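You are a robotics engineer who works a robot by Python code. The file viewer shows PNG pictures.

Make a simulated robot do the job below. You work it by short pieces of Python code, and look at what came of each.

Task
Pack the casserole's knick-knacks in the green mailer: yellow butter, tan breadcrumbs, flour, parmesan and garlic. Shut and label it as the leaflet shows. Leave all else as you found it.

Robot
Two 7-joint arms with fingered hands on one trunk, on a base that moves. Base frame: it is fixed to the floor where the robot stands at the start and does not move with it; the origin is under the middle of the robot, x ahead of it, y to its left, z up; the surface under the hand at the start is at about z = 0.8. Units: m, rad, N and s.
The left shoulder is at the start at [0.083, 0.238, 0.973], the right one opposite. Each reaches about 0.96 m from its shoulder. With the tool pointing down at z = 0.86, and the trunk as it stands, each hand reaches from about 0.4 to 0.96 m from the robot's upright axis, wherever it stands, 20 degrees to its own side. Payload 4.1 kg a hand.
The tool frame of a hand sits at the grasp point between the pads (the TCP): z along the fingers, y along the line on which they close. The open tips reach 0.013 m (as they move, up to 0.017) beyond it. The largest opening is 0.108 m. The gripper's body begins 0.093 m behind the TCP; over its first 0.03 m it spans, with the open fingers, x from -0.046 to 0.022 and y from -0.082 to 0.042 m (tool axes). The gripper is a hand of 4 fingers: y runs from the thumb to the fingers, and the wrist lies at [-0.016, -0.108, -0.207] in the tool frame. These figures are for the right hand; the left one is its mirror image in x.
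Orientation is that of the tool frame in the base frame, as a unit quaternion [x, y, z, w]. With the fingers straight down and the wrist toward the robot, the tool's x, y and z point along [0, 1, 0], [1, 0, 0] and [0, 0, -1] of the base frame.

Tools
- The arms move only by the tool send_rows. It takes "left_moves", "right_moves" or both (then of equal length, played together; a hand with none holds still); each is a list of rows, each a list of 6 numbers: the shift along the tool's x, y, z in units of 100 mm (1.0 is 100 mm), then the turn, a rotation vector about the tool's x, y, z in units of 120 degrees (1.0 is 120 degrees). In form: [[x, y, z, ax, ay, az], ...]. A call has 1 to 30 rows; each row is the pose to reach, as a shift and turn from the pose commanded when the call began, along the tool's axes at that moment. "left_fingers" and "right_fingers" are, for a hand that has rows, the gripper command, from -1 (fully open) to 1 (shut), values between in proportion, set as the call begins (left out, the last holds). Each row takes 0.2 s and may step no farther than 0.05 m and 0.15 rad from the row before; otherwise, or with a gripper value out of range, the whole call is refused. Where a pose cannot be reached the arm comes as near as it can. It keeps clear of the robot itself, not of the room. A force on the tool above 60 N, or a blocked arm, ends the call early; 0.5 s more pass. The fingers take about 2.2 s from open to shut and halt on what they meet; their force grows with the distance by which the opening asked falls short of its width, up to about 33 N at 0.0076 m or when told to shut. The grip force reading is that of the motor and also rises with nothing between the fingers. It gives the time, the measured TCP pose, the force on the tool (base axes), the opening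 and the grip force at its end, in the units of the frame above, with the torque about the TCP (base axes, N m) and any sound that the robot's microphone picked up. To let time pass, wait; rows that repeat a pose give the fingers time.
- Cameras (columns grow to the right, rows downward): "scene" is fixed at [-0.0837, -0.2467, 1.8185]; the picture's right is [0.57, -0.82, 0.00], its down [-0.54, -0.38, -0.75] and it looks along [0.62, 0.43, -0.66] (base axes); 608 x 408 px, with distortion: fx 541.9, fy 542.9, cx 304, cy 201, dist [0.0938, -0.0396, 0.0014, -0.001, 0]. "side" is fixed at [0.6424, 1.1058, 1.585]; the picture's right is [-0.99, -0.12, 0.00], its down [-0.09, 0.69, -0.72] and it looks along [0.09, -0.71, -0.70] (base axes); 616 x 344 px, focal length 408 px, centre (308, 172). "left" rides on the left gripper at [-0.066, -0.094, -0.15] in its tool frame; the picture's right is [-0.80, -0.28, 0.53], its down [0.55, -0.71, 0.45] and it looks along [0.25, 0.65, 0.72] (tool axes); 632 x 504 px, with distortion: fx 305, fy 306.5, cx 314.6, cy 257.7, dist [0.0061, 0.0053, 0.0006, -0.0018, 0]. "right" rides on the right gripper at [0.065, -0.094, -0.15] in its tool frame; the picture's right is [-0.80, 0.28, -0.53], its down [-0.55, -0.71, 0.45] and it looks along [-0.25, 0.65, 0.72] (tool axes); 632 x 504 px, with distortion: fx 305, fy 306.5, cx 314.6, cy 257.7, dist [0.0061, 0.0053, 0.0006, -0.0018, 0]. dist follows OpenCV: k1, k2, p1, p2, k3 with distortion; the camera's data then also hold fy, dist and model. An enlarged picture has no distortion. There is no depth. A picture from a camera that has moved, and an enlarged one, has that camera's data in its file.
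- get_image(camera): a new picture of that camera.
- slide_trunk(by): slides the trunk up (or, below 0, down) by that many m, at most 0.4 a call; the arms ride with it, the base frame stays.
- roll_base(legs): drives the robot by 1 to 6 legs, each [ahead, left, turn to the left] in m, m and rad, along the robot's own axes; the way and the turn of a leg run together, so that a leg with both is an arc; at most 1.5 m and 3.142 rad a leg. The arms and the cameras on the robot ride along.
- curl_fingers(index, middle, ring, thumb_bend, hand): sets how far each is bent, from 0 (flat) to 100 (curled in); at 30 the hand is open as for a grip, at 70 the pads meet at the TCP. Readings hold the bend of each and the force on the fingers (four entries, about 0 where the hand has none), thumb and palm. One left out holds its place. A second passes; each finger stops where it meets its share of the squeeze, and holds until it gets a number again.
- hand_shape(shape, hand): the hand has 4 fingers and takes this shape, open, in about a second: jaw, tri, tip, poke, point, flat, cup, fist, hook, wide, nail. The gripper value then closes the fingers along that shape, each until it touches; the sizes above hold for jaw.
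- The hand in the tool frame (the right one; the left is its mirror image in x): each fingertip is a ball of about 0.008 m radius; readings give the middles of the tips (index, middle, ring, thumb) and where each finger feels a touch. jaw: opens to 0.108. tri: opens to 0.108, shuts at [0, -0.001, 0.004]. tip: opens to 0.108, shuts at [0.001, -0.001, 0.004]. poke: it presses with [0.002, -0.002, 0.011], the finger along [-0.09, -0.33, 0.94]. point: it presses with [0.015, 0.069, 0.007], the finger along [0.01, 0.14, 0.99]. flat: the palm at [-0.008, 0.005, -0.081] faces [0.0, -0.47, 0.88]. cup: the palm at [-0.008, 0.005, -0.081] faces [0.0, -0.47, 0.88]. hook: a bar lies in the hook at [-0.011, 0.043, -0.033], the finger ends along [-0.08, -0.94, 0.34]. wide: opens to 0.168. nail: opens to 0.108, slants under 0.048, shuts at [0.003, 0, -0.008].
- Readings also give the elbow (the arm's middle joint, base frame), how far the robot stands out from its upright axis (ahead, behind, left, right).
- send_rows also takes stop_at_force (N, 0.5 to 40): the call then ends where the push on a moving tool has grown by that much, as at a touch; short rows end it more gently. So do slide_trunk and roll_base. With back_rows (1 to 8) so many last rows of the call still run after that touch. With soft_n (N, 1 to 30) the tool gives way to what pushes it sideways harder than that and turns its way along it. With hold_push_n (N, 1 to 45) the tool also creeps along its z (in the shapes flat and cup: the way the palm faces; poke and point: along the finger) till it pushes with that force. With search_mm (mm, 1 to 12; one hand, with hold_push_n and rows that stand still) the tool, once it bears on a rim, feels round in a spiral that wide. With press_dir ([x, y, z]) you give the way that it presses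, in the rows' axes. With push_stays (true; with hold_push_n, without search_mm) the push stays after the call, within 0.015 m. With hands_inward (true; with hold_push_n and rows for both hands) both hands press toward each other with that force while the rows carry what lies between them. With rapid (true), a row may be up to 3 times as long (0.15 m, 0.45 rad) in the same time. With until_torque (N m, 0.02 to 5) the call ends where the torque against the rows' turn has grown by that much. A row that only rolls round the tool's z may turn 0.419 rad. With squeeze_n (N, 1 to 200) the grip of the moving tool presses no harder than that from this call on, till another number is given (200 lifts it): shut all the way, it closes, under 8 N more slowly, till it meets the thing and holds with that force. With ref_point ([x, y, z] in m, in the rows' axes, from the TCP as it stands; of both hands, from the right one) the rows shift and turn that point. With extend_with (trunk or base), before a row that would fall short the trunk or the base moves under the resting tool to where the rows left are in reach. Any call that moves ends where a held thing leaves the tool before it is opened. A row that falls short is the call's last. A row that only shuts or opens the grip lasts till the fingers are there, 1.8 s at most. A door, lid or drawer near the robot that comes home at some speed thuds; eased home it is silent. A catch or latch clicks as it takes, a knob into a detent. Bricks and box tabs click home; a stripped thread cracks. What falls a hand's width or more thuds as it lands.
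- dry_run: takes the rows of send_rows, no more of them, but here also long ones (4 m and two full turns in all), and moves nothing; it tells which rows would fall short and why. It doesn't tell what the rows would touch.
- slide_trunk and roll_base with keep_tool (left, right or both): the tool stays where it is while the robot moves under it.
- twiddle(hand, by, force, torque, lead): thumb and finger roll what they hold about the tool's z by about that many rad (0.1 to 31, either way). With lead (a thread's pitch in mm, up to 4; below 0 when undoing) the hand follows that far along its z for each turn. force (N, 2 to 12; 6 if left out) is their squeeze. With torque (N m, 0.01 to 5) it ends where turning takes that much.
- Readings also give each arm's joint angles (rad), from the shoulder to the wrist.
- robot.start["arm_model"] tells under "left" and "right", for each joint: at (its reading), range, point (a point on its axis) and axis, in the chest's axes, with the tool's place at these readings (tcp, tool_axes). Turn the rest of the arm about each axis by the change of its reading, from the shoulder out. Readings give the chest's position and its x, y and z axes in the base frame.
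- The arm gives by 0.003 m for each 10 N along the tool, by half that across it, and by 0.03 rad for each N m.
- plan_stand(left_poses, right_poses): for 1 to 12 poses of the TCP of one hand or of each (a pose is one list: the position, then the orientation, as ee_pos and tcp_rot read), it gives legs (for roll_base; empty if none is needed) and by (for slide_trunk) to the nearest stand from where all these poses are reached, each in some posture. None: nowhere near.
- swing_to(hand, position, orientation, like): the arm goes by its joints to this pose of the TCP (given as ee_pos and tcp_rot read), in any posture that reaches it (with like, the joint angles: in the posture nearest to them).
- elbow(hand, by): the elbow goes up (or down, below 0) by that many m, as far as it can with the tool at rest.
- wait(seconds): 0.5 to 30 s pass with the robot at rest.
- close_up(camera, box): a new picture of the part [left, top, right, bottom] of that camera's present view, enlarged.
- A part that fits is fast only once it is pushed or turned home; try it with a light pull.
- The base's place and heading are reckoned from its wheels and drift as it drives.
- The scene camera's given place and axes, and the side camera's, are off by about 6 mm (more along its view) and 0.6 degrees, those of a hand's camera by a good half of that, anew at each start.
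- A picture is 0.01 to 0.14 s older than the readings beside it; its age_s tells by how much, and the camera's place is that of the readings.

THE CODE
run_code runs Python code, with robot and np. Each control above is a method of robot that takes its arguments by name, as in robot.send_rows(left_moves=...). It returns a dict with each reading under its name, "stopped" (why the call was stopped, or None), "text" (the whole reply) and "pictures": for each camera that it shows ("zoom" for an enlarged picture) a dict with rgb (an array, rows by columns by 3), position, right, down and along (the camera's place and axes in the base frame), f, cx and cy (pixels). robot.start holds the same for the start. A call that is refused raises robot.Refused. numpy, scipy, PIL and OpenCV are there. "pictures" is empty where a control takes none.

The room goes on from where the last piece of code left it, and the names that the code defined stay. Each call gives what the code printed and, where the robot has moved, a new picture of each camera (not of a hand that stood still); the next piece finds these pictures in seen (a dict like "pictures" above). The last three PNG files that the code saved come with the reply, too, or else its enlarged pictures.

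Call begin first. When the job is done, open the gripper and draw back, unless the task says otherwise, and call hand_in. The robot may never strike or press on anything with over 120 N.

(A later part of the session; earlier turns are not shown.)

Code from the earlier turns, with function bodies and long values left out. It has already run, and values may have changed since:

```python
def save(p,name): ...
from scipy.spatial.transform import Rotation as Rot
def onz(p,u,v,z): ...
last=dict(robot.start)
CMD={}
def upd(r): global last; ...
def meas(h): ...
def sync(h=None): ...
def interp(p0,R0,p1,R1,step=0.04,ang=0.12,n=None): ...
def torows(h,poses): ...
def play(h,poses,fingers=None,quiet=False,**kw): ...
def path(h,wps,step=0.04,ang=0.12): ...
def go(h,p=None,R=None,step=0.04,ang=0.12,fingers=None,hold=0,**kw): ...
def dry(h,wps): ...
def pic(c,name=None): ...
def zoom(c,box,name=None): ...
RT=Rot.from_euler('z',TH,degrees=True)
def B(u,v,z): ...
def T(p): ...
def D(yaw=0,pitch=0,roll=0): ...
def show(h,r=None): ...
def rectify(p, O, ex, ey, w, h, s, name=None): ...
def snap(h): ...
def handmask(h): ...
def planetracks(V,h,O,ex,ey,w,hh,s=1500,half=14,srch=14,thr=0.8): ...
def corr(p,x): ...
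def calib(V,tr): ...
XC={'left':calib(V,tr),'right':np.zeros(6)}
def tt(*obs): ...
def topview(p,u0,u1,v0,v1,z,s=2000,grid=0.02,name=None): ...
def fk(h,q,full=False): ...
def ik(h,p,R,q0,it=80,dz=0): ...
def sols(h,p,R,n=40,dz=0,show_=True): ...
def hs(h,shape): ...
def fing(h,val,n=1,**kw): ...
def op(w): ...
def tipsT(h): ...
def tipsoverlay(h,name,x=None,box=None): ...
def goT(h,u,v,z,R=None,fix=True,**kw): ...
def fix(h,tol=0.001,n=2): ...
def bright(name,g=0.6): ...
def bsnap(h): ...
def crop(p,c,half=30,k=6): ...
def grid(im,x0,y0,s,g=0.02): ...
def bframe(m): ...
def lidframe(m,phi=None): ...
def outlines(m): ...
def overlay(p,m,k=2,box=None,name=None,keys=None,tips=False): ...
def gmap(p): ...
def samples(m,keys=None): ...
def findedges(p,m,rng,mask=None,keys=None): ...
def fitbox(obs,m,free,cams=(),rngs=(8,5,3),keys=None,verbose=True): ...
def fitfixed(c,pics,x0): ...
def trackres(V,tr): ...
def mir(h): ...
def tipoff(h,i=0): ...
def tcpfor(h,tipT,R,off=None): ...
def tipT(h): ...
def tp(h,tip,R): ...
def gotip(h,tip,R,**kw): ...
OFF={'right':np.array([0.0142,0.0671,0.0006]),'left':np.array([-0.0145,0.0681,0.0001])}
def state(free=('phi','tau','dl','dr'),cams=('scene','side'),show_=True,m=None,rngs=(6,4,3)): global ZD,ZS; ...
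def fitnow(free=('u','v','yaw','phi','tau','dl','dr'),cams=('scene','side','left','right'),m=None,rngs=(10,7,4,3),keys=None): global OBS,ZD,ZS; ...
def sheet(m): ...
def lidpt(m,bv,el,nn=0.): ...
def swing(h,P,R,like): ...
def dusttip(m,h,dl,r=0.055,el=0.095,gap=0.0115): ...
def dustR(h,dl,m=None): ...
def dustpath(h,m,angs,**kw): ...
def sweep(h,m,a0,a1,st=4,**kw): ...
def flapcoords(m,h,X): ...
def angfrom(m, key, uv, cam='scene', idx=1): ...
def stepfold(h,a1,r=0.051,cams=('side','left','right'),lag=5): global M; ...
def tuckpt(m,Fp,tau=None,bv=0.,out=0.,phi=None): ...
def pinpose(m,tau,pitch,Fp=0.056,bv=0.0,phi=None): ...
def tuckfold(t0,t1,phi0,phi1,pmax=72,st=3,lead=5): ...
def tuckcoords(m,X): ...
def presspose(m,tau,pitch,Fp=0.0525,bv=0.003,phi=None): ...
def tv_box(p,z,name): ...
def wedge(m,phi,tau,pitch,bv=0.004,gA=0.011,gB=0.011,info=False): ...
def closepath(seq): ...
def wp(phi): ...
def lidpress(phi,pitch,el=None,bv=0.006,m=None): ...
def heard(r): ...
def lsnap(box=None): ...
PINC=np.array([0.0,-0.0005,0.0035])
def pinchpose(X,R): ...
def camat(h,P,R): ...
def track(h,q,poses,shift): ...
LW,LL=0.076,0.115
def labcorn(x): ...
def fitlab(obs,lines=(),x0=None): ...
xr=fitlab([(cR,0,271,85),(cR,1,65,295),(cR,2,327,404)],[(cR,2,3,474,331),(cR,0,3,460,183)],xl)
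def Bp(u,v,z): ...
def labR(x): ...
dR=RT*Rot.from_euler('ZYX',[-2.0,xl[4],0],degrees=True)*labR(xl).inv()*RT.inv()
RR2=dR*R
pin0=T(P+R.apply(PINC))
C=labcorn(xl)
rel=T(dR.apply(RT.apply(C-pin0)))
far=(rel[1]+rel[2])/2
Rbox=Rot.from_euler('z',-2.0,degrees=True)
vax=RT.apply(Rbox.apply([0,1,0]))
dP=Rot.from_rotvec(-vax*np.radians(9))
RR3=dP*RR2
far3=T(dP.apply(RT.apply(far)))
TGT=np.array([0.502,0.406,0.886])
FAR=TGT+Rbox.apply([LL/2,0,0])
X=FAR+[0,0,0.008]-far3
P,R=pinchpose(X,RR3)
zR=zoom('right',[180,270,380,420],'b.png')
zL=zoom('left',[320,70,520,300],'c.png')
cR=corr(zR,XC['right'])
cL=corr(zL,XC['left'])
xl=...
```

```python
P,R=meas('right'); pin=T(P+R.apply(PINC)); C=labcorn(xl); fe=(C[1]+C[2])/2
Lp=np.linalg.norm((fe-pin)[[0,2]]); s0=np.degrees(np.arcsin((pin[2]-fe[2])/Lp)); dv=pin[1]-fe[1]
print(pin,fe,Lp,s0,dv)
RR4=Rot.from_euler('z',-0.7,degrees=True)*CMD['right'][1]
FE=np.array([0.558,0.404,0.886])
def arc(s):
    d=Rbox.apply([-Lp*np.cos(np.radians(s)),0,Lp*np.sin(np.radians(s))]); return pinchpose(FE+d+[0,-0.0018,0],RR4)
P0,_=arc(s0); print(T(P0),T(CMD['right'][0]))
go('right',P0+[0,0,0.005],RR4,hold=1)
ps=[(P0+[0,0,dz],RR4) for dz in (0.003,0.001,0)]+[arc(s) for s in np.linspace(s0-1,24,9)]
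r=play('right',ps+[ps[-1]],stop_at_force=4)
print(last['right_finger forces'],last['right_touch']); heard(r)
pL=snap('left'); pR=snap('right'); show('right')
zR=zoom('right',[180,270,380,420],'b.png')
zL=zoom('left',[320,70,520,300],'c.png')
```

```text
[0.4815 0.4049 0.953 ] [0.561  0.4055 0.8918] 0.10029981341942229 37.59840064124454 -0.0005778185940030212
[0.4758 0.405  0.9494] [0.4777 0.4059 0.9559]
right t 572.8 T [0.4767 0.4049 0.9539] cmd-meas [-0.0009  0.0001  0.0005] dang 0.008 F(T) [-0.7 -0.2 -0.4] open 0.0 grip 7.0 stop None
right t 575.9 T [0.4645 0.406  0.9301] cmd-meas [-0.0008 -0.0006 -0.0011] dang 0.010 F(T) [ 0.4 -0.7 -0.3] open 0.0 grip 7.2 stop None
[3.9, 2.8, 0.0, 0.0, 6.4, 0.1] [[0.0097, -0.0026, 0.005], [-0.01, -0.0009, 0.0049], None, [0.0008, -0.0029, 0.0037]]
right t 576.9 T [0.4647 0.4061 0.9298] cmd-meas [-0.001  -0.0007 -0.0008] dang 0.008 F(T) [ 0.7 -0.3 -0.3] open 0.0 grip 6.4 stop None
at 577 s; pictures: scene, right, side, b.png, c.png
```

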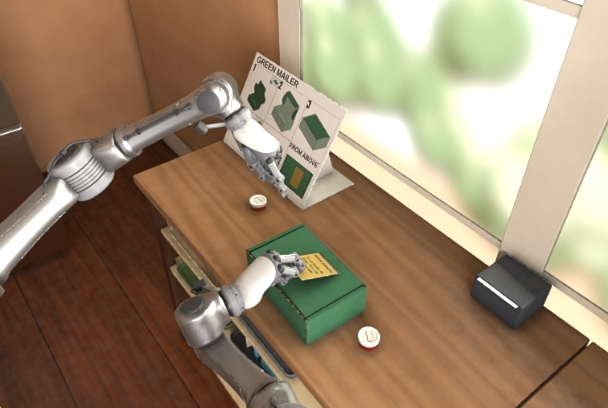

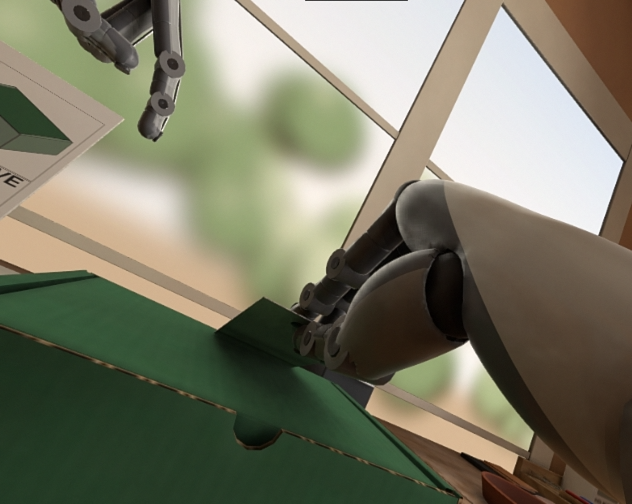

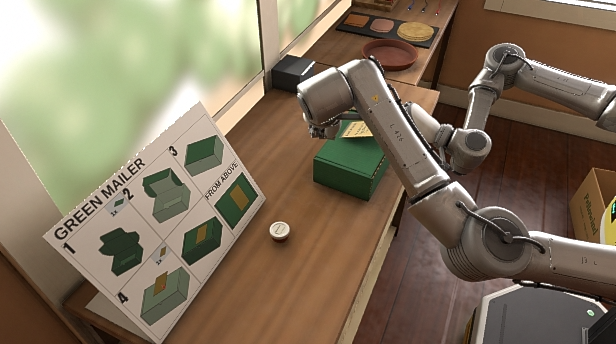

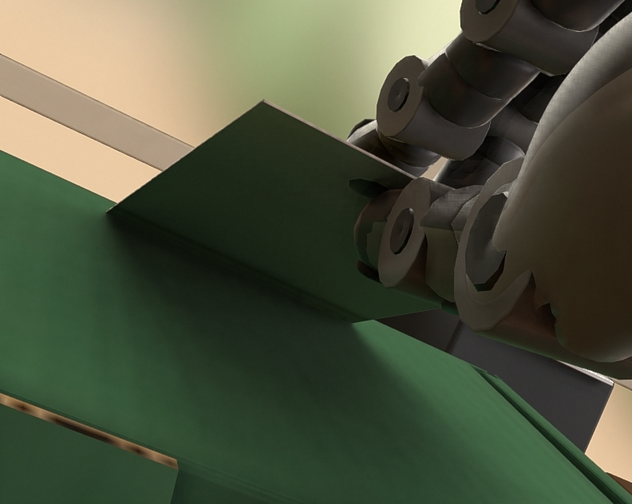

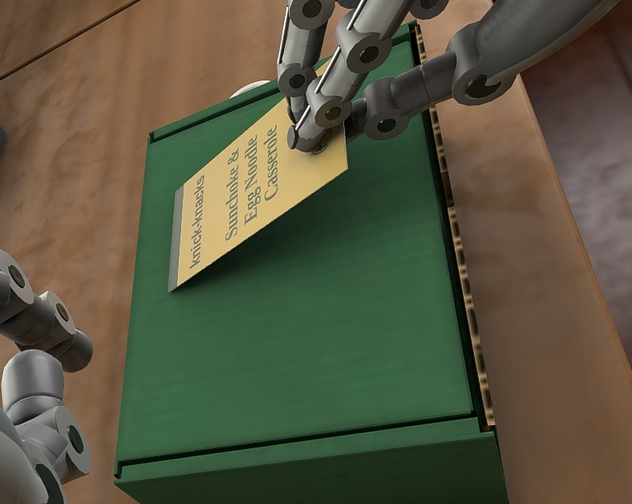

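```python
cR=corr(zR,XC['right']); cL=corr(zL,XC['left'])
for o in [((cR,263,100),(cL,347,169)),((cR,107,211),(cL,168,293)),((cR,349,323),(cL,175,191))]: print(tt(*o))
bx=[T(onz(cL,u,v,0.886)) for u,v in[(113,482),(149,133),(496,431)]]; print(np.round(bx,4))
def inbox(X,bx):
    e=(bx[1]-bx[0]); W=np.linalg.norm(e); e/=W; n=np.array([e[1],-e[0],0]); n*=-np.sign(n[0])
    d=X-(bx[0]+bx[1])/2; return 'right of centre %.4f  from back %.4f'%(d@e,d@n)
for u,v in[(168,293),(175,191)]:
    X=T(onz(cL,u,v,0.886)); print(X,inbox(X,bx))
xl=fitlab([(cR,0,263,100),(cR,1,107,211),(cR,2,349,323),(cL,0,347,169),(cL,1,168,293),(cL,2,175,191)],[(cR,2,3,440,309),(cR,0,3,415,178),(cL,2,3,328,60)])
print(tipsT('right'))
```

```text
(array([0.4555, 0.4437, 0.9302]), array([0.1, 0.1]))
(array([0.5597, 0.4393, 0.886 ]), array([0.2, 0.2]))
(array([0.5568, 0.3635, 0.8856]), array([0.2, 0.2]))
[[0.5868 0.5467 0.886 ]
 [0.5765 0.3006 0.886 ]
 [0.4249 0.5518 0.886 ]]
[0.5596 0.4396 0.886 ] right of centre -0.0150  from back 0.0227
[0.5567 0.3636 0.886 ] right of centre 0.0611  from back 0.0224
label [ 0.5061  0.4034  0.9079 -2.634  23.0538 -0.0014] res mm [ 0.3 -0.2 -0.3  0.6  0.4  0.2  0.5 -0.2 -0.8  0.1 -0.2  0.2  0.3  0.2 -0.3]
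[[0.455  0.4437 0.9304]
 [0.5607 0.4389 0.8854]
 [0.5572 0.363  0.8854]
 [0.4515 0.3678 0.9304]]
[[0.4715 0.4152 0.9311]
 [0.4699 0.3965 0.9316]
 [0.399  0.3808 0.9594]
 [0.4627 0.4086 0.9203]]
at 577 s; pictures: none, as the robot has not moved
```

```python
FE=np.array([0.5565,0.4062,0.886])
ps=[arc(s) for s in np.linspace(24,12,8)]
r=play('right',[ps[0]]*2+ps+[ps[-1]],stop_at_force=4)
print(last['right_finger forces'],last['right_touch']); heard(r)
pL=snap('left'); pR=snap('right'); show('right'); print(tipsT('right'))
zR=zoom('right',[180,270,380,420],'b.png')
zL=zoom('left',[320,70,520,300],'c.png')
```

```text
right t 579.6 T [0.456  0.4074 0.9092] cmd-meas [-0.0003  0.0005 -0.0001] dang 0.010 F(T) [-0.3  1.2  1.1] open 0.0 grip 6.6 stop None
[4.1, 2.9, 0.0, 0.0, 6.5, 0.0] [[0.0089, -0.0021, 0.0068], [-0.0103, -0.0001, 0.0065], None, [0.0012, -0.0048, -0.0008]]
right t 580.7 T [0.4562 0.4075 0.9093] cmd-meas [-0.0005  0.0004 -0.0002] dang 0.008 F(T) [-0.5 -0.3 -0.3] open 0.0 grip 7.2 stop None
[[0.463  0.4165 0.9106]
 [0.4622 0.3985 0.9103]
 [0.3905 0.3822 0.9388]
 [0.4543 0.4094 0.899 ]]
at 581 s; pictures: scene, right, side, b.png, c.png
```

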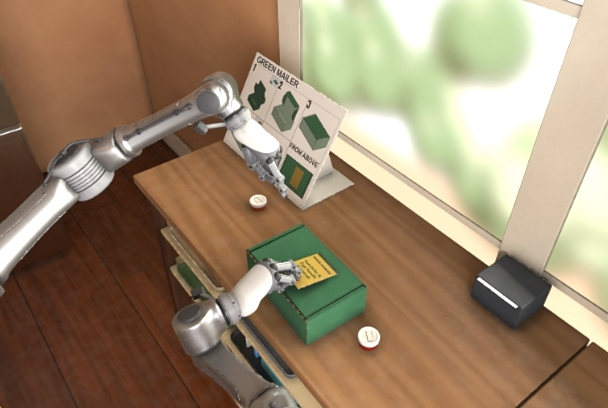

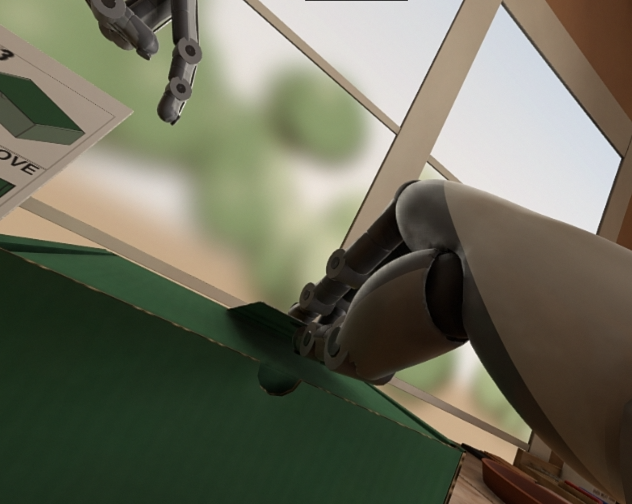

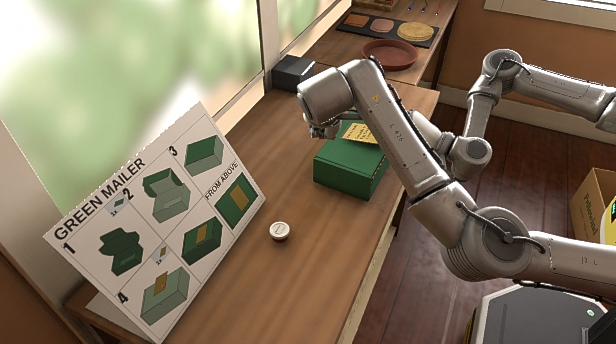

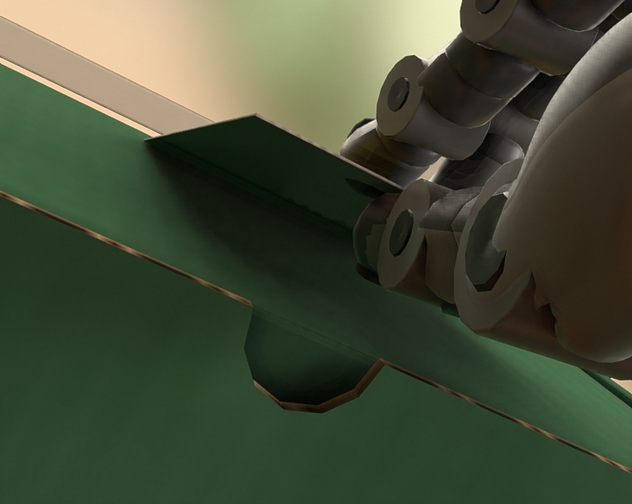

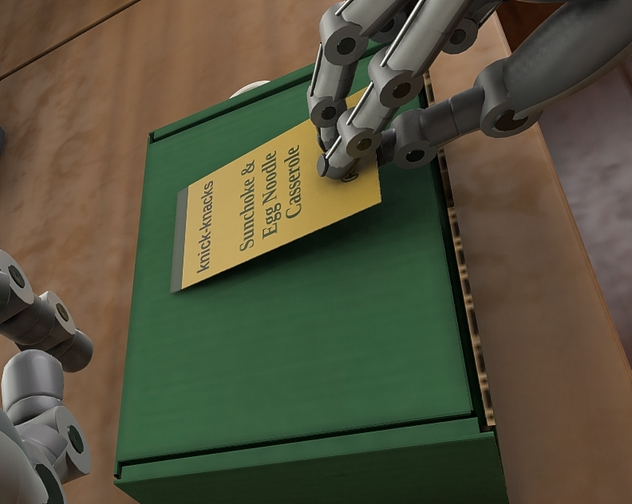

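```python
cR=corr(zR,XC['right']); cL=corr(zL,XC['left'])
xl=fitlab([(cR,0,255,114),(cR,1,145,141),(cL,0,381,203),(cL,1,170,294),(cL,2,177,192)],[(cR,0,3,400,188),(cL,2,3,365,89)],np.array([0.5,0.405,0.896,-2,12,0.]))
for u,v in[(170,294),(177,192)]:
    X=T(onz(cL,u,v,0.886)); print(X,inbox(X,bx))
print('thumb distal',tt((cR,402,232),(cL,415,156)),'mid',tt((cR,487,242),(cL,509,119)))
print(last['left_fingertips'],OFF['left'])
RL=D(-65,0,0)
dry('left',[tp('left',(0.548,0.405,0.96),RL),tp('left',(0.548,0.405,0.89),RL)])
```

```text
label [ 0.5007  0.4064  0.8972 -3.1691 11.0504 -0.0693] res mm [ 0.4 -0.   0.2  0.3  0.6  0.2 -0.9  0.6  0.2 -0.1  0.2 -0. ]
[[0.4465 0.4475 0.9082]
 [0.5591 0.4412 0.8862]
 [0.555  0.3653 0.8863]
 [0.4423 0.3716 0.9083]]
[0.5583 0.4407 0.886 ] right of centre -0.0160  from back 0.0241
[0.5553 0.365  0.886 ] right of centre 0.0597  from back 0.0239
thumb distal (array([0.4307, 0.4214, 0.9026]), array([0.4, 0.4])) mid (array([0.3955, 0.4266, 0.9086]), array([1.1, 1.1]))
[[-0.0148, 0.0676, 0.0002], [0.011, -0.0073, -0.0609], [0.0269, -0.0102, -0.0682], [-0.0115, 0.0336, -0.0289]] [-0.0143  0.0679  0.0001]
every row is in reach
left fingertips at the last pose, as now bent (base frame): [[0.646, 0.22, 0.89], [0.662, 0.298, 0.951], [0.677, 0.302, 0.958], [0.645, 0.253, 0.919]]
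at 581 s; pictures: scene, side
```

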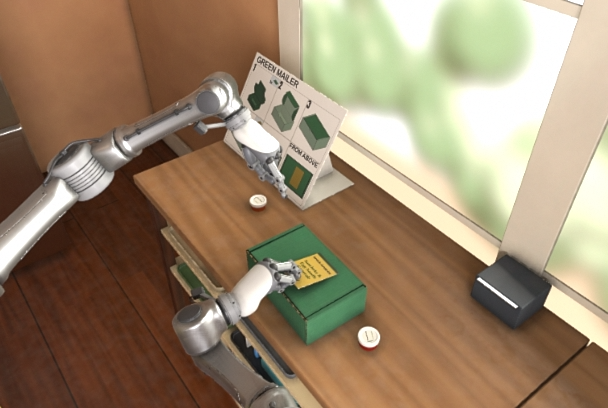

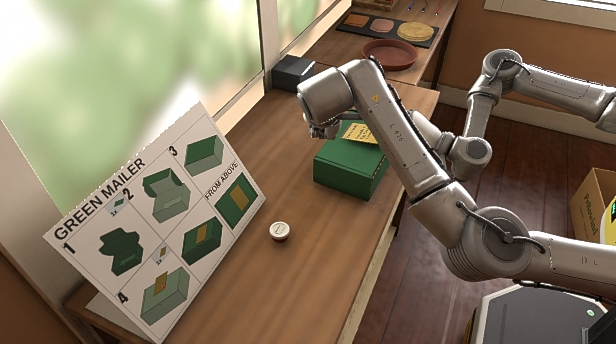

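```python
Pc,Rc=CMD['right']; cen=B(0.5007,0.4064,0.897); dz=Rot.from_euler('z',1.0,degrees=True)
Pn=cen+dz.apply(Pc-cen)+B(-0.0003,0.0003,-0.002); Rn=dz*Rc
play('right',[(Pn,Rn)]*3,stop_at_force=3); print(tipsT('right'))
gotip('left',(0.543,0.41,0.97),RL,step=0.03)
gotip('left',(0.544,0.404,0.912),RL,step=0.012,hold=1); fix('left'); print(tipT('left'),last['left_joint angles'])
zR=zoom('right',[160,230,380,405],'b.png')
zL=zoom('left',[240,100,540,340],'c.png')
```

```text
right t 581.8 T [0.4548 0.4061 0.9079] cmd-meas [ 0.0005  0.0013 -0.0008] dang 0.001 F(T) [-0.6 -0.7 -0.1] open 0.0 grip 6.9 stop None
[[0.4615 0.4153 0.9092]
 [0.461  0.3972 0.9088]
 [0.3897 0.3796 0.9378]
 [0.4528 0.4081 0.8976]]
left t 583.3 T [0.529  0.4787 0.9701] cmd-meas [-0.0017 -0.0011 -0.    ] dang 0.003 F(T) [-0.1 -0.3 -0.2] open 0.1038 grip 0.0 stop None
   tip [0.5443 0.4112 0.9698] ff [0.0, 0.0, 0.0, 0.0, 0.0, 0.0]
left t 585.0 T [0.5288 0.4721 0.9115] cmd-meas [-0.0005 -0.0006  0.0006] dang 0.000 F(T) [-0.4 -0.3 -0.4] open 0.1038 grip 0.1 stop None
   tip [0.544  0.4046 0.9113] ff [0.1, 0.0, 0.0, 0.0, 0.0, 0.1]
left t 585.0 T [0.5288 0.4721 0.9115] cmd-meas [-0.0005 -0.0006  0.0006] dang 0.000 F(T) [-0.4 -0.3 -0.4] open 0.1038 grip 0.1 stop None
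[0.544  0.4046 0.9113] [1.566, 0.635, -0.977, 1.159, 1.712, -1.265, -0.295]
at 585 s; pictures: scene, left, side, b.png, c.png
```

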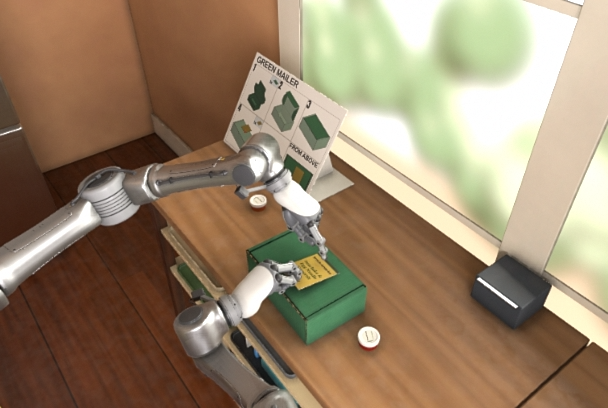

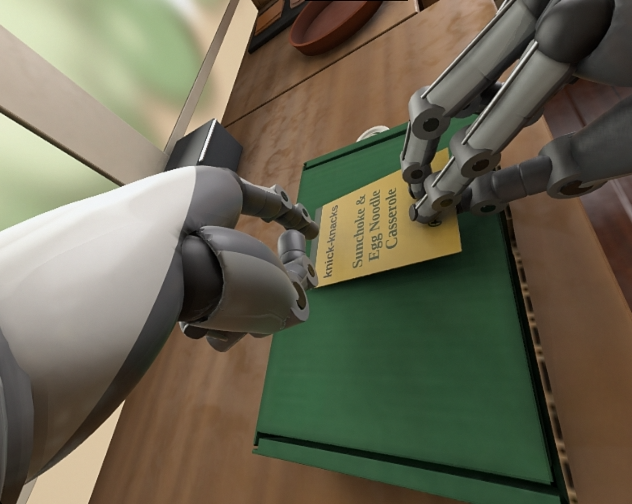

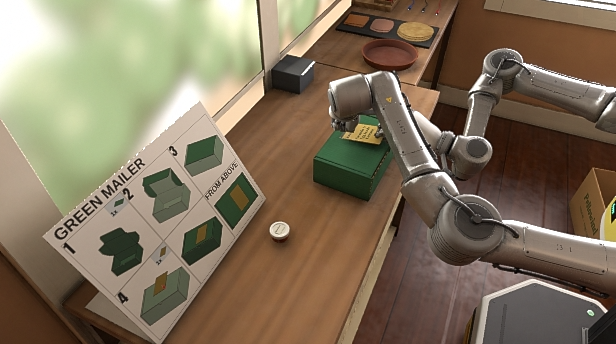

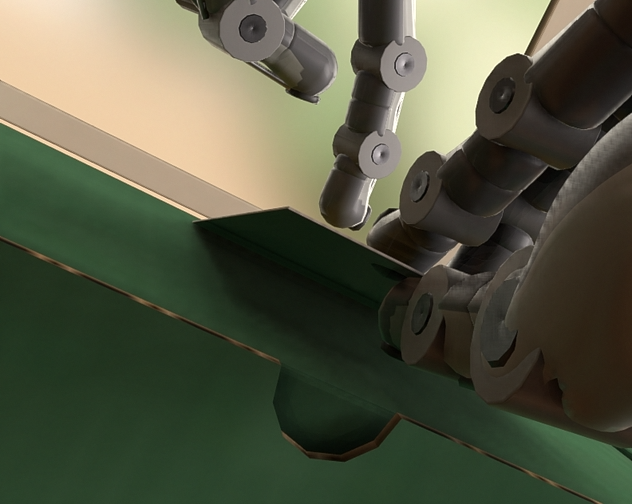

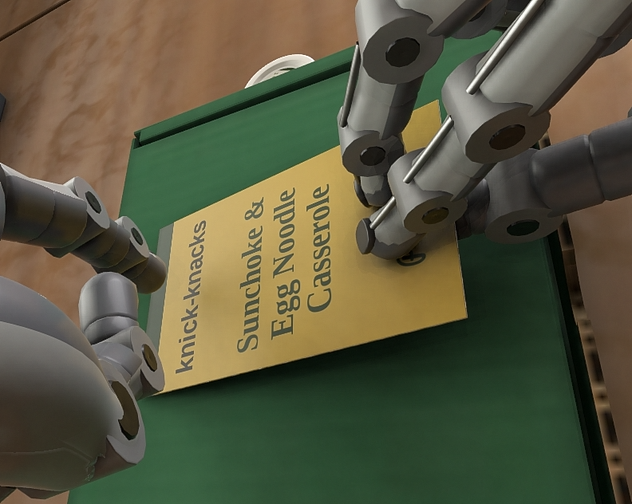

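```python
cR=corr(zR,XC['right']); cL=corr(zL,XC['left']); pl=corr(seen['left'],XC['left'])
xl=fitlab([(cR,0,288,207),(cR,1,192,222),(cL,0,467,318),(cL,3,438,100),(cL,2,159,229)],[(cR,0,3,420,272),(cL,0,1,162,393)],np.array([0.5,0.405,0.896,-2,12,0.]))
bx2=[T(onz(pl,252,451,0.886)),T(onz(cL,134,134,0.886))]; print(bx2)
for c in labcorn(xl): print(inbox(c,bx2))
```

```text
label [ 0.5031  0.4053  0.8961 -2.0517 10.097   0.1816] res mm [ 0.5 -0.2  0.6  0.3  0.   0.5  0.3 -0.1 -0.5  0.5 -0.   0.2]
[[0.4479 0.4453 0.9063]
 [0.561  0.4413 0.8861]
 [0.5583 0.3653 0.8859]
 [0.4451 0.3694 0.9061]]
[array([0.5881, 0.546 , 0.886 ]), array([0.5777, 0.3012, 0.886 ])]
right of centre -0.0159  from back 0.1358
right of centre -0.0167  from back 0.0226
right of centre 0.0593  from back 0.0221
right of centre 0.0601  from back 0.1353
at 585 s; pictures: none, as the robot has not moved
```

```python
Pc,Rc=CMD['right']
play('right',[(Pc+B(-0.0005,0.0012,0),Rc)]*3,stop_at_force=3)
gotip('left',(0.545,0.404,0.901),RL,step=0.004,stop_at_force=2)
r=gotip('left',(0.545,0.404,0.888),RL,step=0.001,stop_at_force=1.8)
print(r['stopped'],last.get('left_touch'))
r=upd(robot.wait(seconds=0.8)); print(T(np.array(last['left_mean force'])),T(np.array(last['right_mean force'])),last['left_finger forces'],last['right_finger forces'],tipT('left'))
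zR=zoom('right',[160,230,380,405],'b.png')
zL=zoom('left',[240,100,540,340],'c.png')
```

```text
right t 586.1 T [0.4549 0.4064 0.9081] cmd-meas [-0.0001  0.0021 -0.001 ] dang 0.003 F(T) [0.6 0.5 0.7] open 0.0 grip 7.3 stop None
left t 587.9 T [0.5304 0.4721 0.9   ] cmd-meas [-0.0011 -0.0005  0.0011] dang 0.000 F(T) [-0.1 -0.1 -0.2] open 0.1038 grip 0.2 stop None
   tip [0.5455 0.4046 0.8998] ff [0.0, 0.0, 0.0, 0.1, 0.0, 0.1]
left t 590.3 T [0.5288 0.4743 0.8944] cmd-meas [0. 0. 0.] dang 0.000 F(T) [ 0.5 -0.3  0.1] open 0.1038 grip 0.0 stop stopped in row 9 (left hand): the force on the tool changed by as much as was asked; the commanded pose now lies on the row's line, as far along as the tool got
   tip [0.5441 0.4061 0.8941] ff [0.8, 0.0, 0.1, 0.0, 0.1, 0.1]
stopped in row 9 (left hand): the force on the tool changed by as much as was asked; the commanded pose now lies on the row's line, as far along as the tool got [[-0.0165, 0.0669, 0.0065], None, None, None]
[ 0.0534 -0.0354  0.98  ] [-0.1272 -0.0618  0.49  ] [1.3, 0.0, 0.0, 0.0, 0.0, 0.0] [4.1, 3.3, 0.0, 0.1, 7.0, 0.0] [0.5443 0.4061 0.8944]
at 591 s; pictures: scene, left, side, b.png, c.png
```

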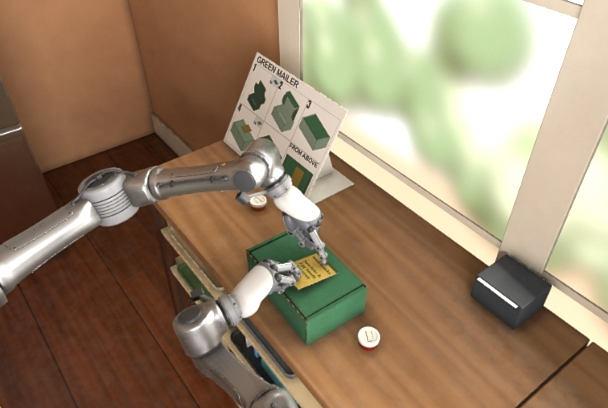

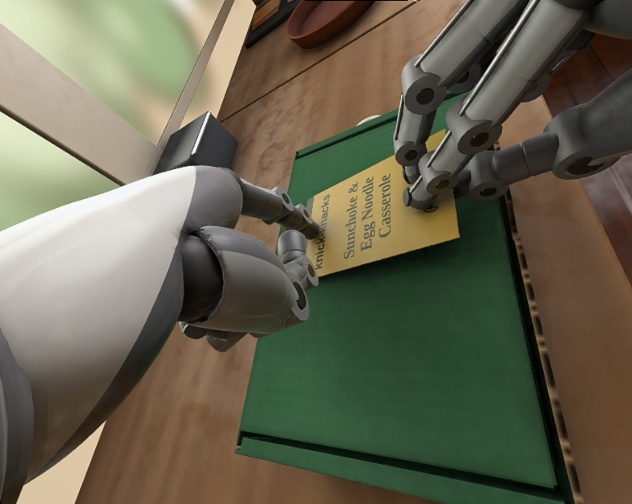

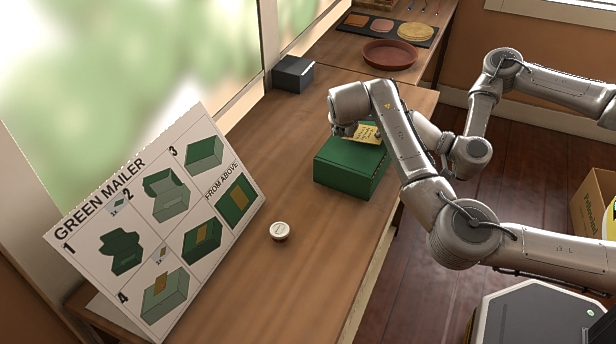

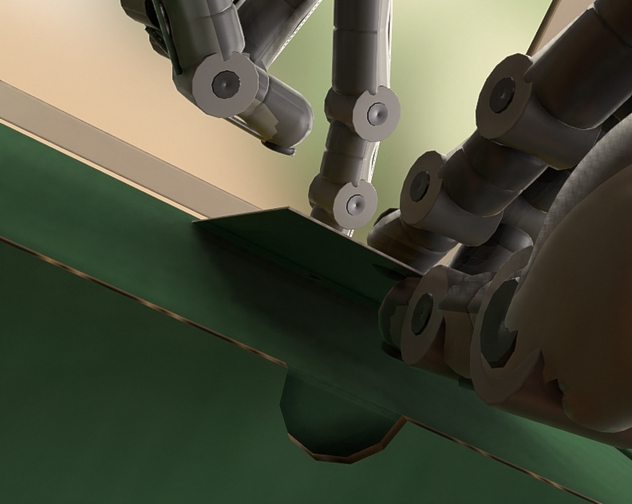

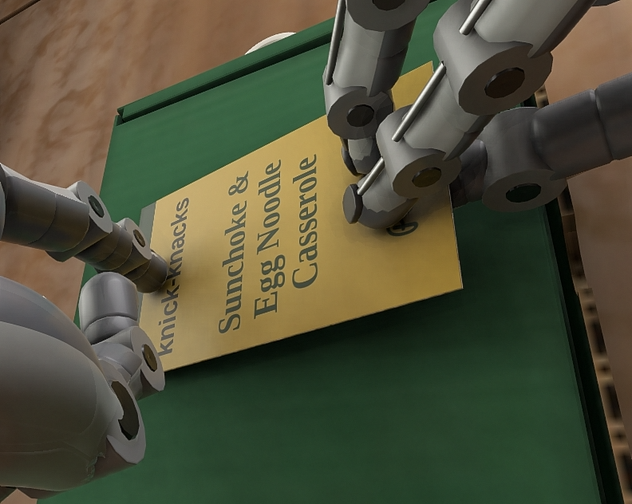

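```python
r=play('left',[CMD['left']]*5,hold_push_n=2.5,push_stays=True,press_dir=[0,0,1]); print(last['left_finger forces'],tipT('left')); heard(r)
r=upd(robot.curl_fingers(hand='right',index=60,middle=60)); print(r['stopped'],last['right_bend'],last['right_finger forces'],last['left_finger forces']); heard(r)
print(tipsT('right'),tipT('left')); show('right')
zR=zoom('right',[160,230,380,405],'b.png')
zL=zoom('left',[240,100,540,340],'c.png')
```

```text
left t 592.6 T [0.529  0.4742 0.8939] cmd-meas [0. 0. 0.] dang 0.000 F(T) [0.6 0.4 1.9] open 0.0001 grip 0.1 stop None
[2.2, 0.1, 0.1, 0.0, 0.0, 0.1] [0.5442 0.4061 0.8938]
None [62.0, 66.0, 100.0, 70.0] [0.1, 0.0, 0.1, 0.0, 0.3, 0.0] [2.1, 0.0, 0.0, 0.0, 0.0, 0.0]
[[0.4668 0.4138 0.9146]
 [0.4646 0.3952 0.916 ]
 [0.3899 0.3795 0.9378]
 [0.4531 0.4081 0.8971]] [0.5443 0.4052 0.8947]
right t 593.9 T [0.4549 0.4062 0.908 ] cmd-meas [-0.      0.0024 -0.0009] dang 0.003 F(T) [-0.2  0.4  0.1] open 0.0075 grip 0.1 stop None
at 594 s; pictures: scene, right, left, side, b.png, c.png
```

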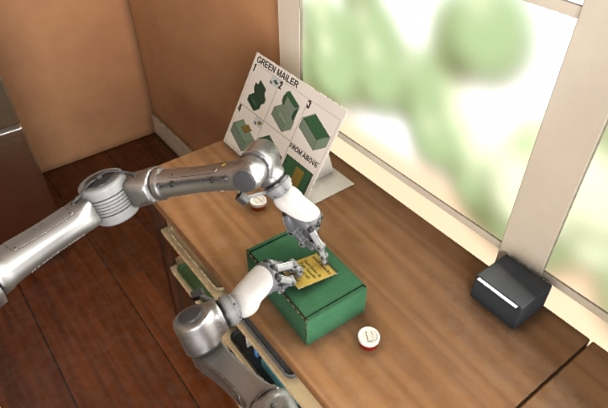

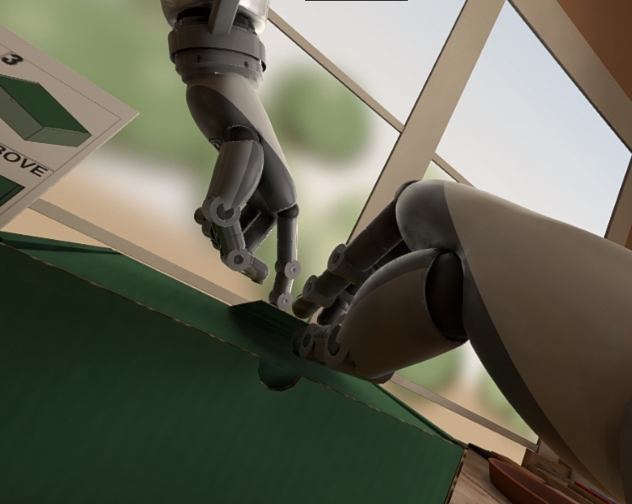

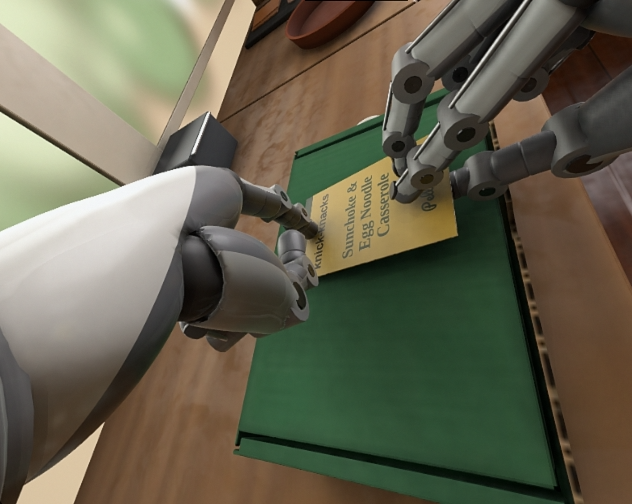

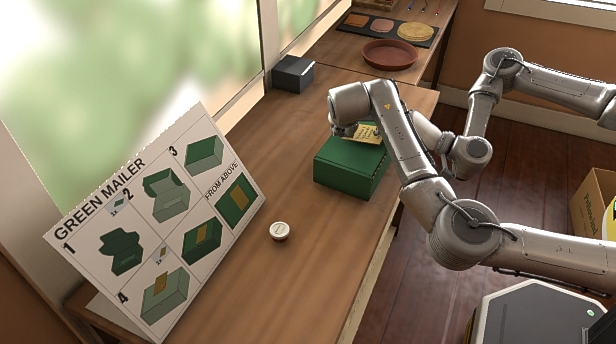

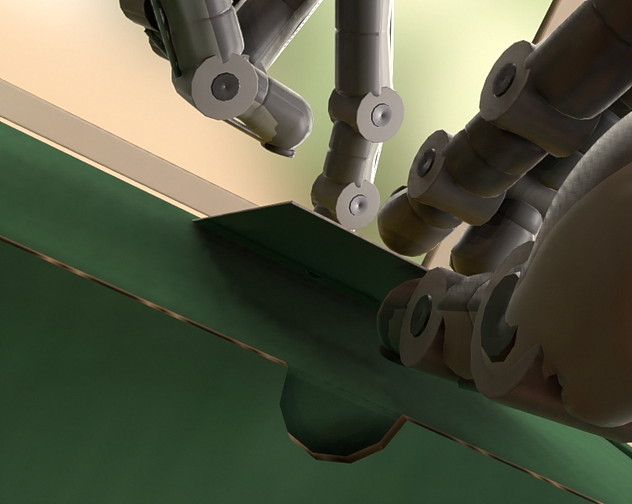

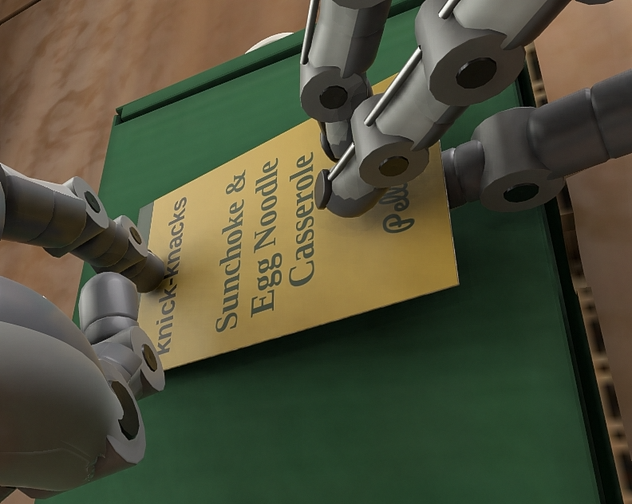

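```python
Pc,Rc=CMD['right']; d=RT.apply(Rbox.apply([-1,0,0]))
ps=[(Pc+d*s,Rc) for s in np.linspace(0.001,0.026,26)]
r=play('right',ps+[ps[-1]]*2,stop_at_force=4); heard(r)
print(last['right_finger forces'],last['left_finger forces'],tipsT('right'),tipT('left'))
zR=zoom('right',[160,230,380,405],'b.png')
zL=zoom('left',[240,100,540,340],'c.png')
```

```text
right t 599.7 T [0.4299 0.4078 0.9061] cmd-meas [-0.001   0.0016  0.001 ] dang 0.003 F(T) [ 0.8 -0.4  0.4] open 0.0223 grip 0.0 stop None
[0.0, 0.0, 0.0, 0.1, 0.0, 0.1] [1.9, 0.0, 0.0, 0.1, 0.0, 0.0] [[0.4491 0.414  0.9263]
 [0.4433 0.3963 0.9206]
 [0.3647 0.3813 0.9358]
 [0.4281 0.4098 0.8952]] [0.5425 0.4051 0.8914]
at 600 s; pictures: scene, right, left, side, b.png, c.png
```

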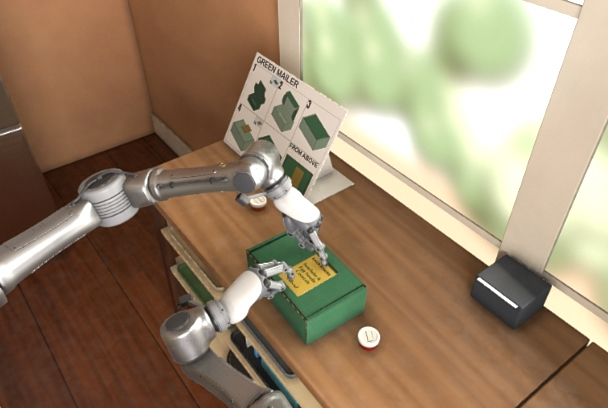

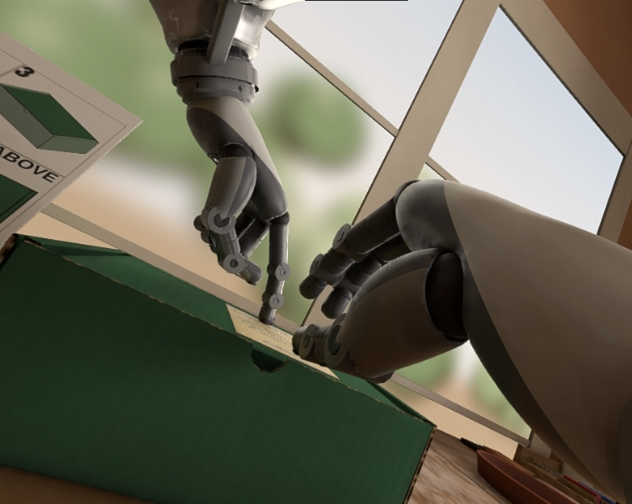

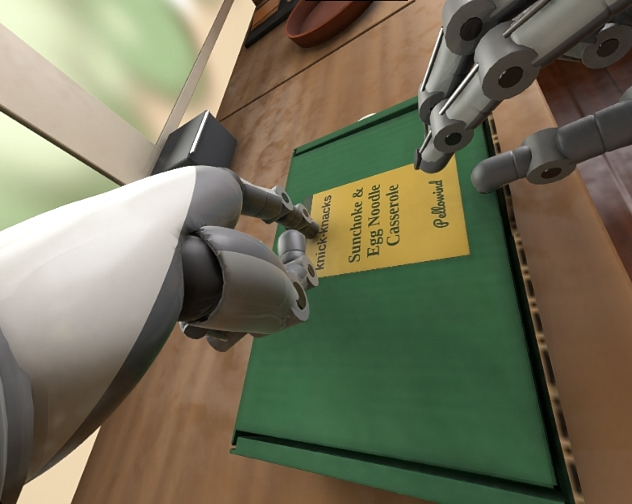

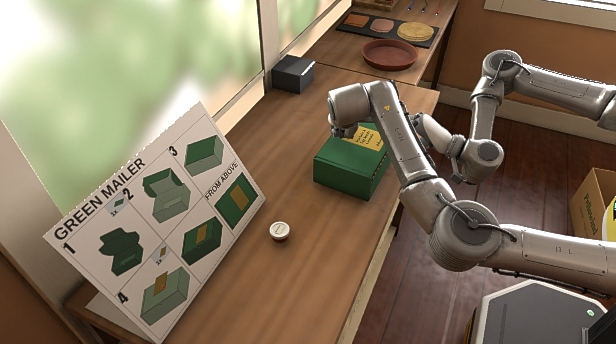

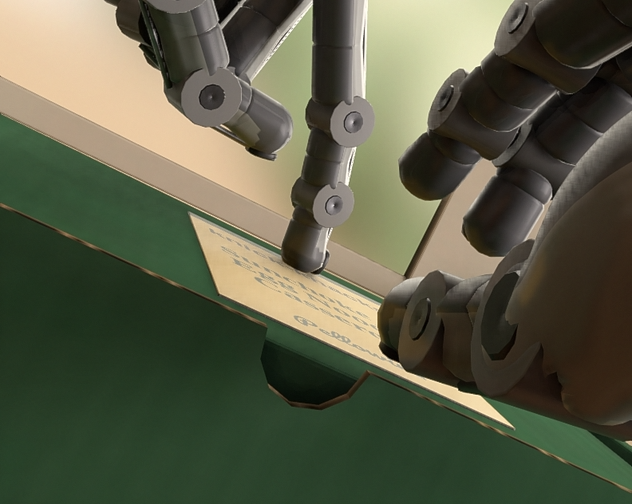

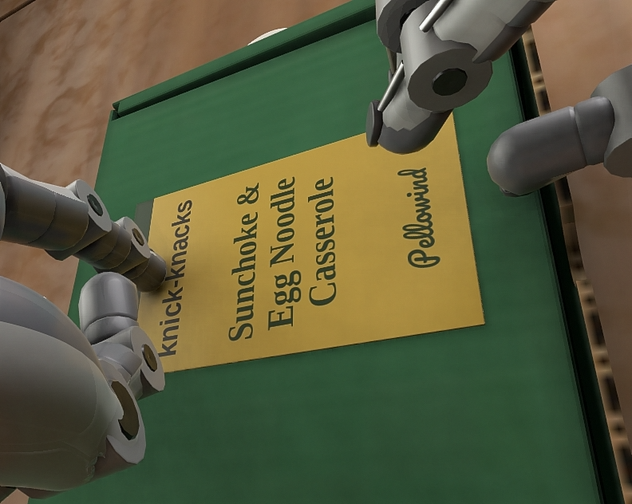

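```python
Pc,Rc=CMD['right']
go('right',Pc+B(-0.005,0,0.06),Rc,step=0.015)
dry('right',[(B(0.43,0.22,1.03),D(0,40))])
go('right',B(0.43,0.22,1.03),D(0,40),step=0.03)
print(last['left_finger forces'],tipT('left'))
sync('left')
t=tipT('left')
gotip('left',t+[0,0,0.02],RL,step=0.005)
gotip('left',(0.585,0.47,0.99),RL,step=0.03,hold=1)
pL=snap('left'); save(pL,'b.png')
zL=zoom('left',[290,110,620,400])
topview(corr(zL,XC['left']),0.40,0.61,0.27,0.58,0.886,s=3500,name='a.png');
```

```text
right t 601.3 T [0.4247 0.4074 0.9681] cmd-meas [-0.0008  0.002  -0.001 ] dang 0.003 F(T) [-1.2  0.2 -0.3] open 0.0223 grip 0.0 stop None
every row is in reach
right fingertips at the last pose, as now bent (base frame): [[0.503, 0.078, 1.041], [0.491, 0.061, 1.04], [0.421, 0.066, 1.081], [0.472, 0.079, 1.021]]
right t 603.4 T [0.4301 0.2173 1.0321] cmd-meas [-0.0001  0.0027 -0.0021] dang 0.008 F(T) [-0.  -0.3 -1.2] open 0.0223 grip 0.1 stop None
[2.8, 0.1, 0.0, 0.0, 0.1, 0.0] [0.5454 0.4043 0.8924]
left t 605.0 T [0.5282 0.4745 0.9094] cmd-meas [ 0.0014 -0.0026  0.0031] dang 0.002 F(T) [-0.2  0.3  0.7] open 0.1037 grip 0.1 stop None
   tip [0.5436 0.4072 0.9097] ff [0.1, 0.1, 0.0, 0.0, 0.1, 0.0]
left t 607.0 T [0.5683 0.5394 0.9874] cmd-meas [ 0.001  -0.0019  0.0027] dang 0.004 F(T) [-0.3  0.9 -0.1] open 0.1037 grip 0.0 stop None
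   tip [0.5828 0.4716 0.9876] ff [0.0, 0.1, 0.1, 0.0, 0.1, 0.1]
at 608 s; pictures: scene, right, left, side, b.png, a.png
```

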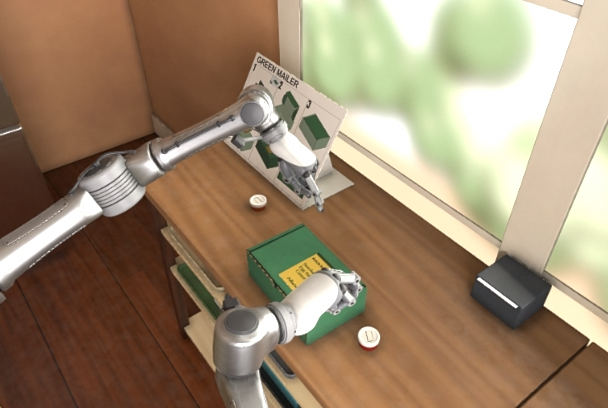

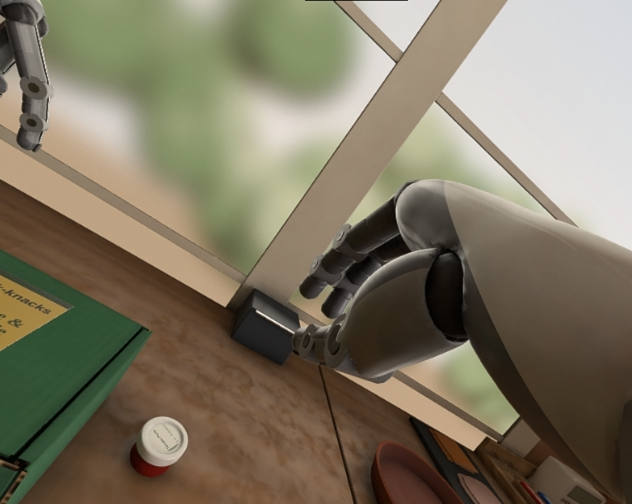

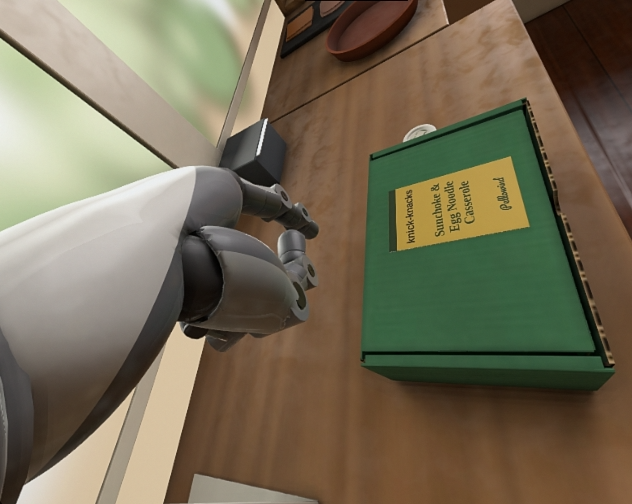

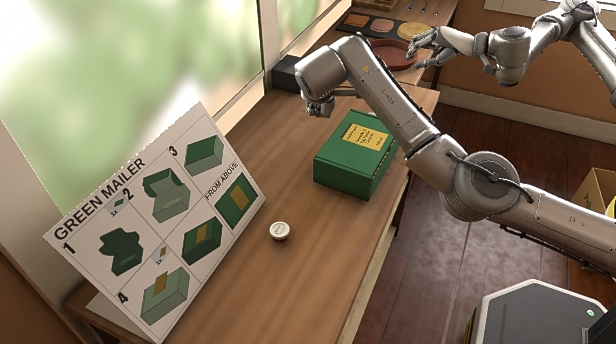

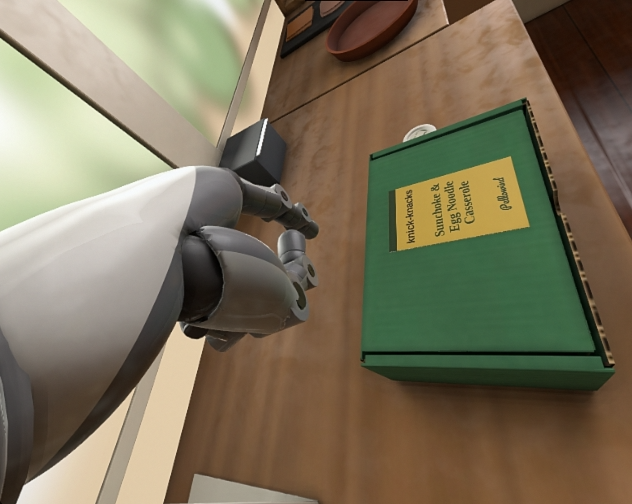

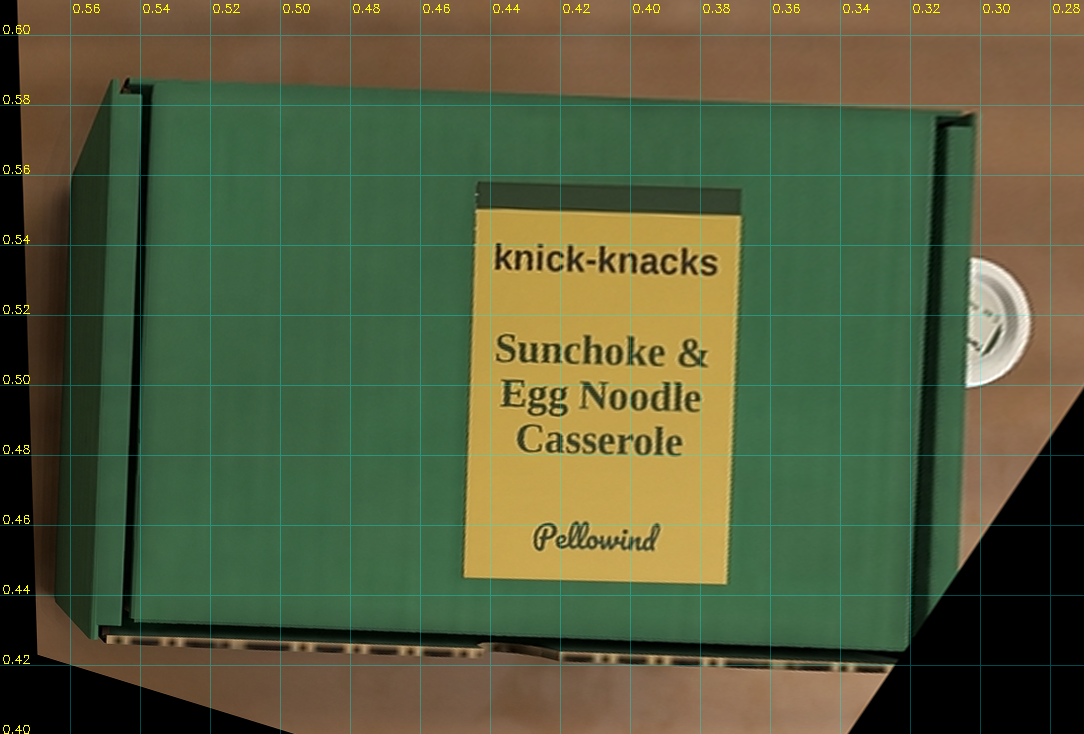

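```python
LC=np.array([0.5006,0.408,0.886])
def lp(a,b,z): return np.r_[(LC+Rbox.apply([a,b,0]))[:2],z]
def press(a,b,F=7,n=8):
    play('left',path('left',[tp('left',lp(a,b,0.905),RL)],0.015)+path('left',[tp('left',lp(a,b,0.905),RL)],0.015)[-1:],quiet=True)
    play('left',[tp('left',lp(a,b,z),RL) for z in (0.900,0.896,0.896)],quiet=True)
    r=play('left',[CMD['left']]*n,hold_push_n=F,press_dir=[0,0,1],quiet=True)
    t=tipT('left'); print((a,b),'tip',t,'F',T(np.array(last['left_wrist_force'])).round(1),'ff',last['left_finger forces'][0],r['stopped']); heard(r)
    play('left',[tp('left',[t[0],t[1],z],RL) for z in (0.897,0.905,0.905)],quiet=True)
gotip('left',lp(0,0,0.93),RL,step=0.03)
press(0,0,8,10)
zL=zoom('left',[240,100,540,340],'c.png')
```

```text
left t 609.6 T [0.4856 0.477  0.9261] cmd-meas [-0.0008 -0.0014  0.004 ] dang 0.006 F(T) [-0.6  0.   0.1] open 0.1037 grip 0.0 stop None
   tip [0.5003 0.4092 0.9261] ff [0.0, 0.0, 0.0, 0.1, 0.0, 0.1]
(0, 0) tip [0.4988 0.4087 0.8892] F [-0.4  1.8  7.6] ff 7.6 None
at 615 s; pictures: scene, left, side, c.png
```

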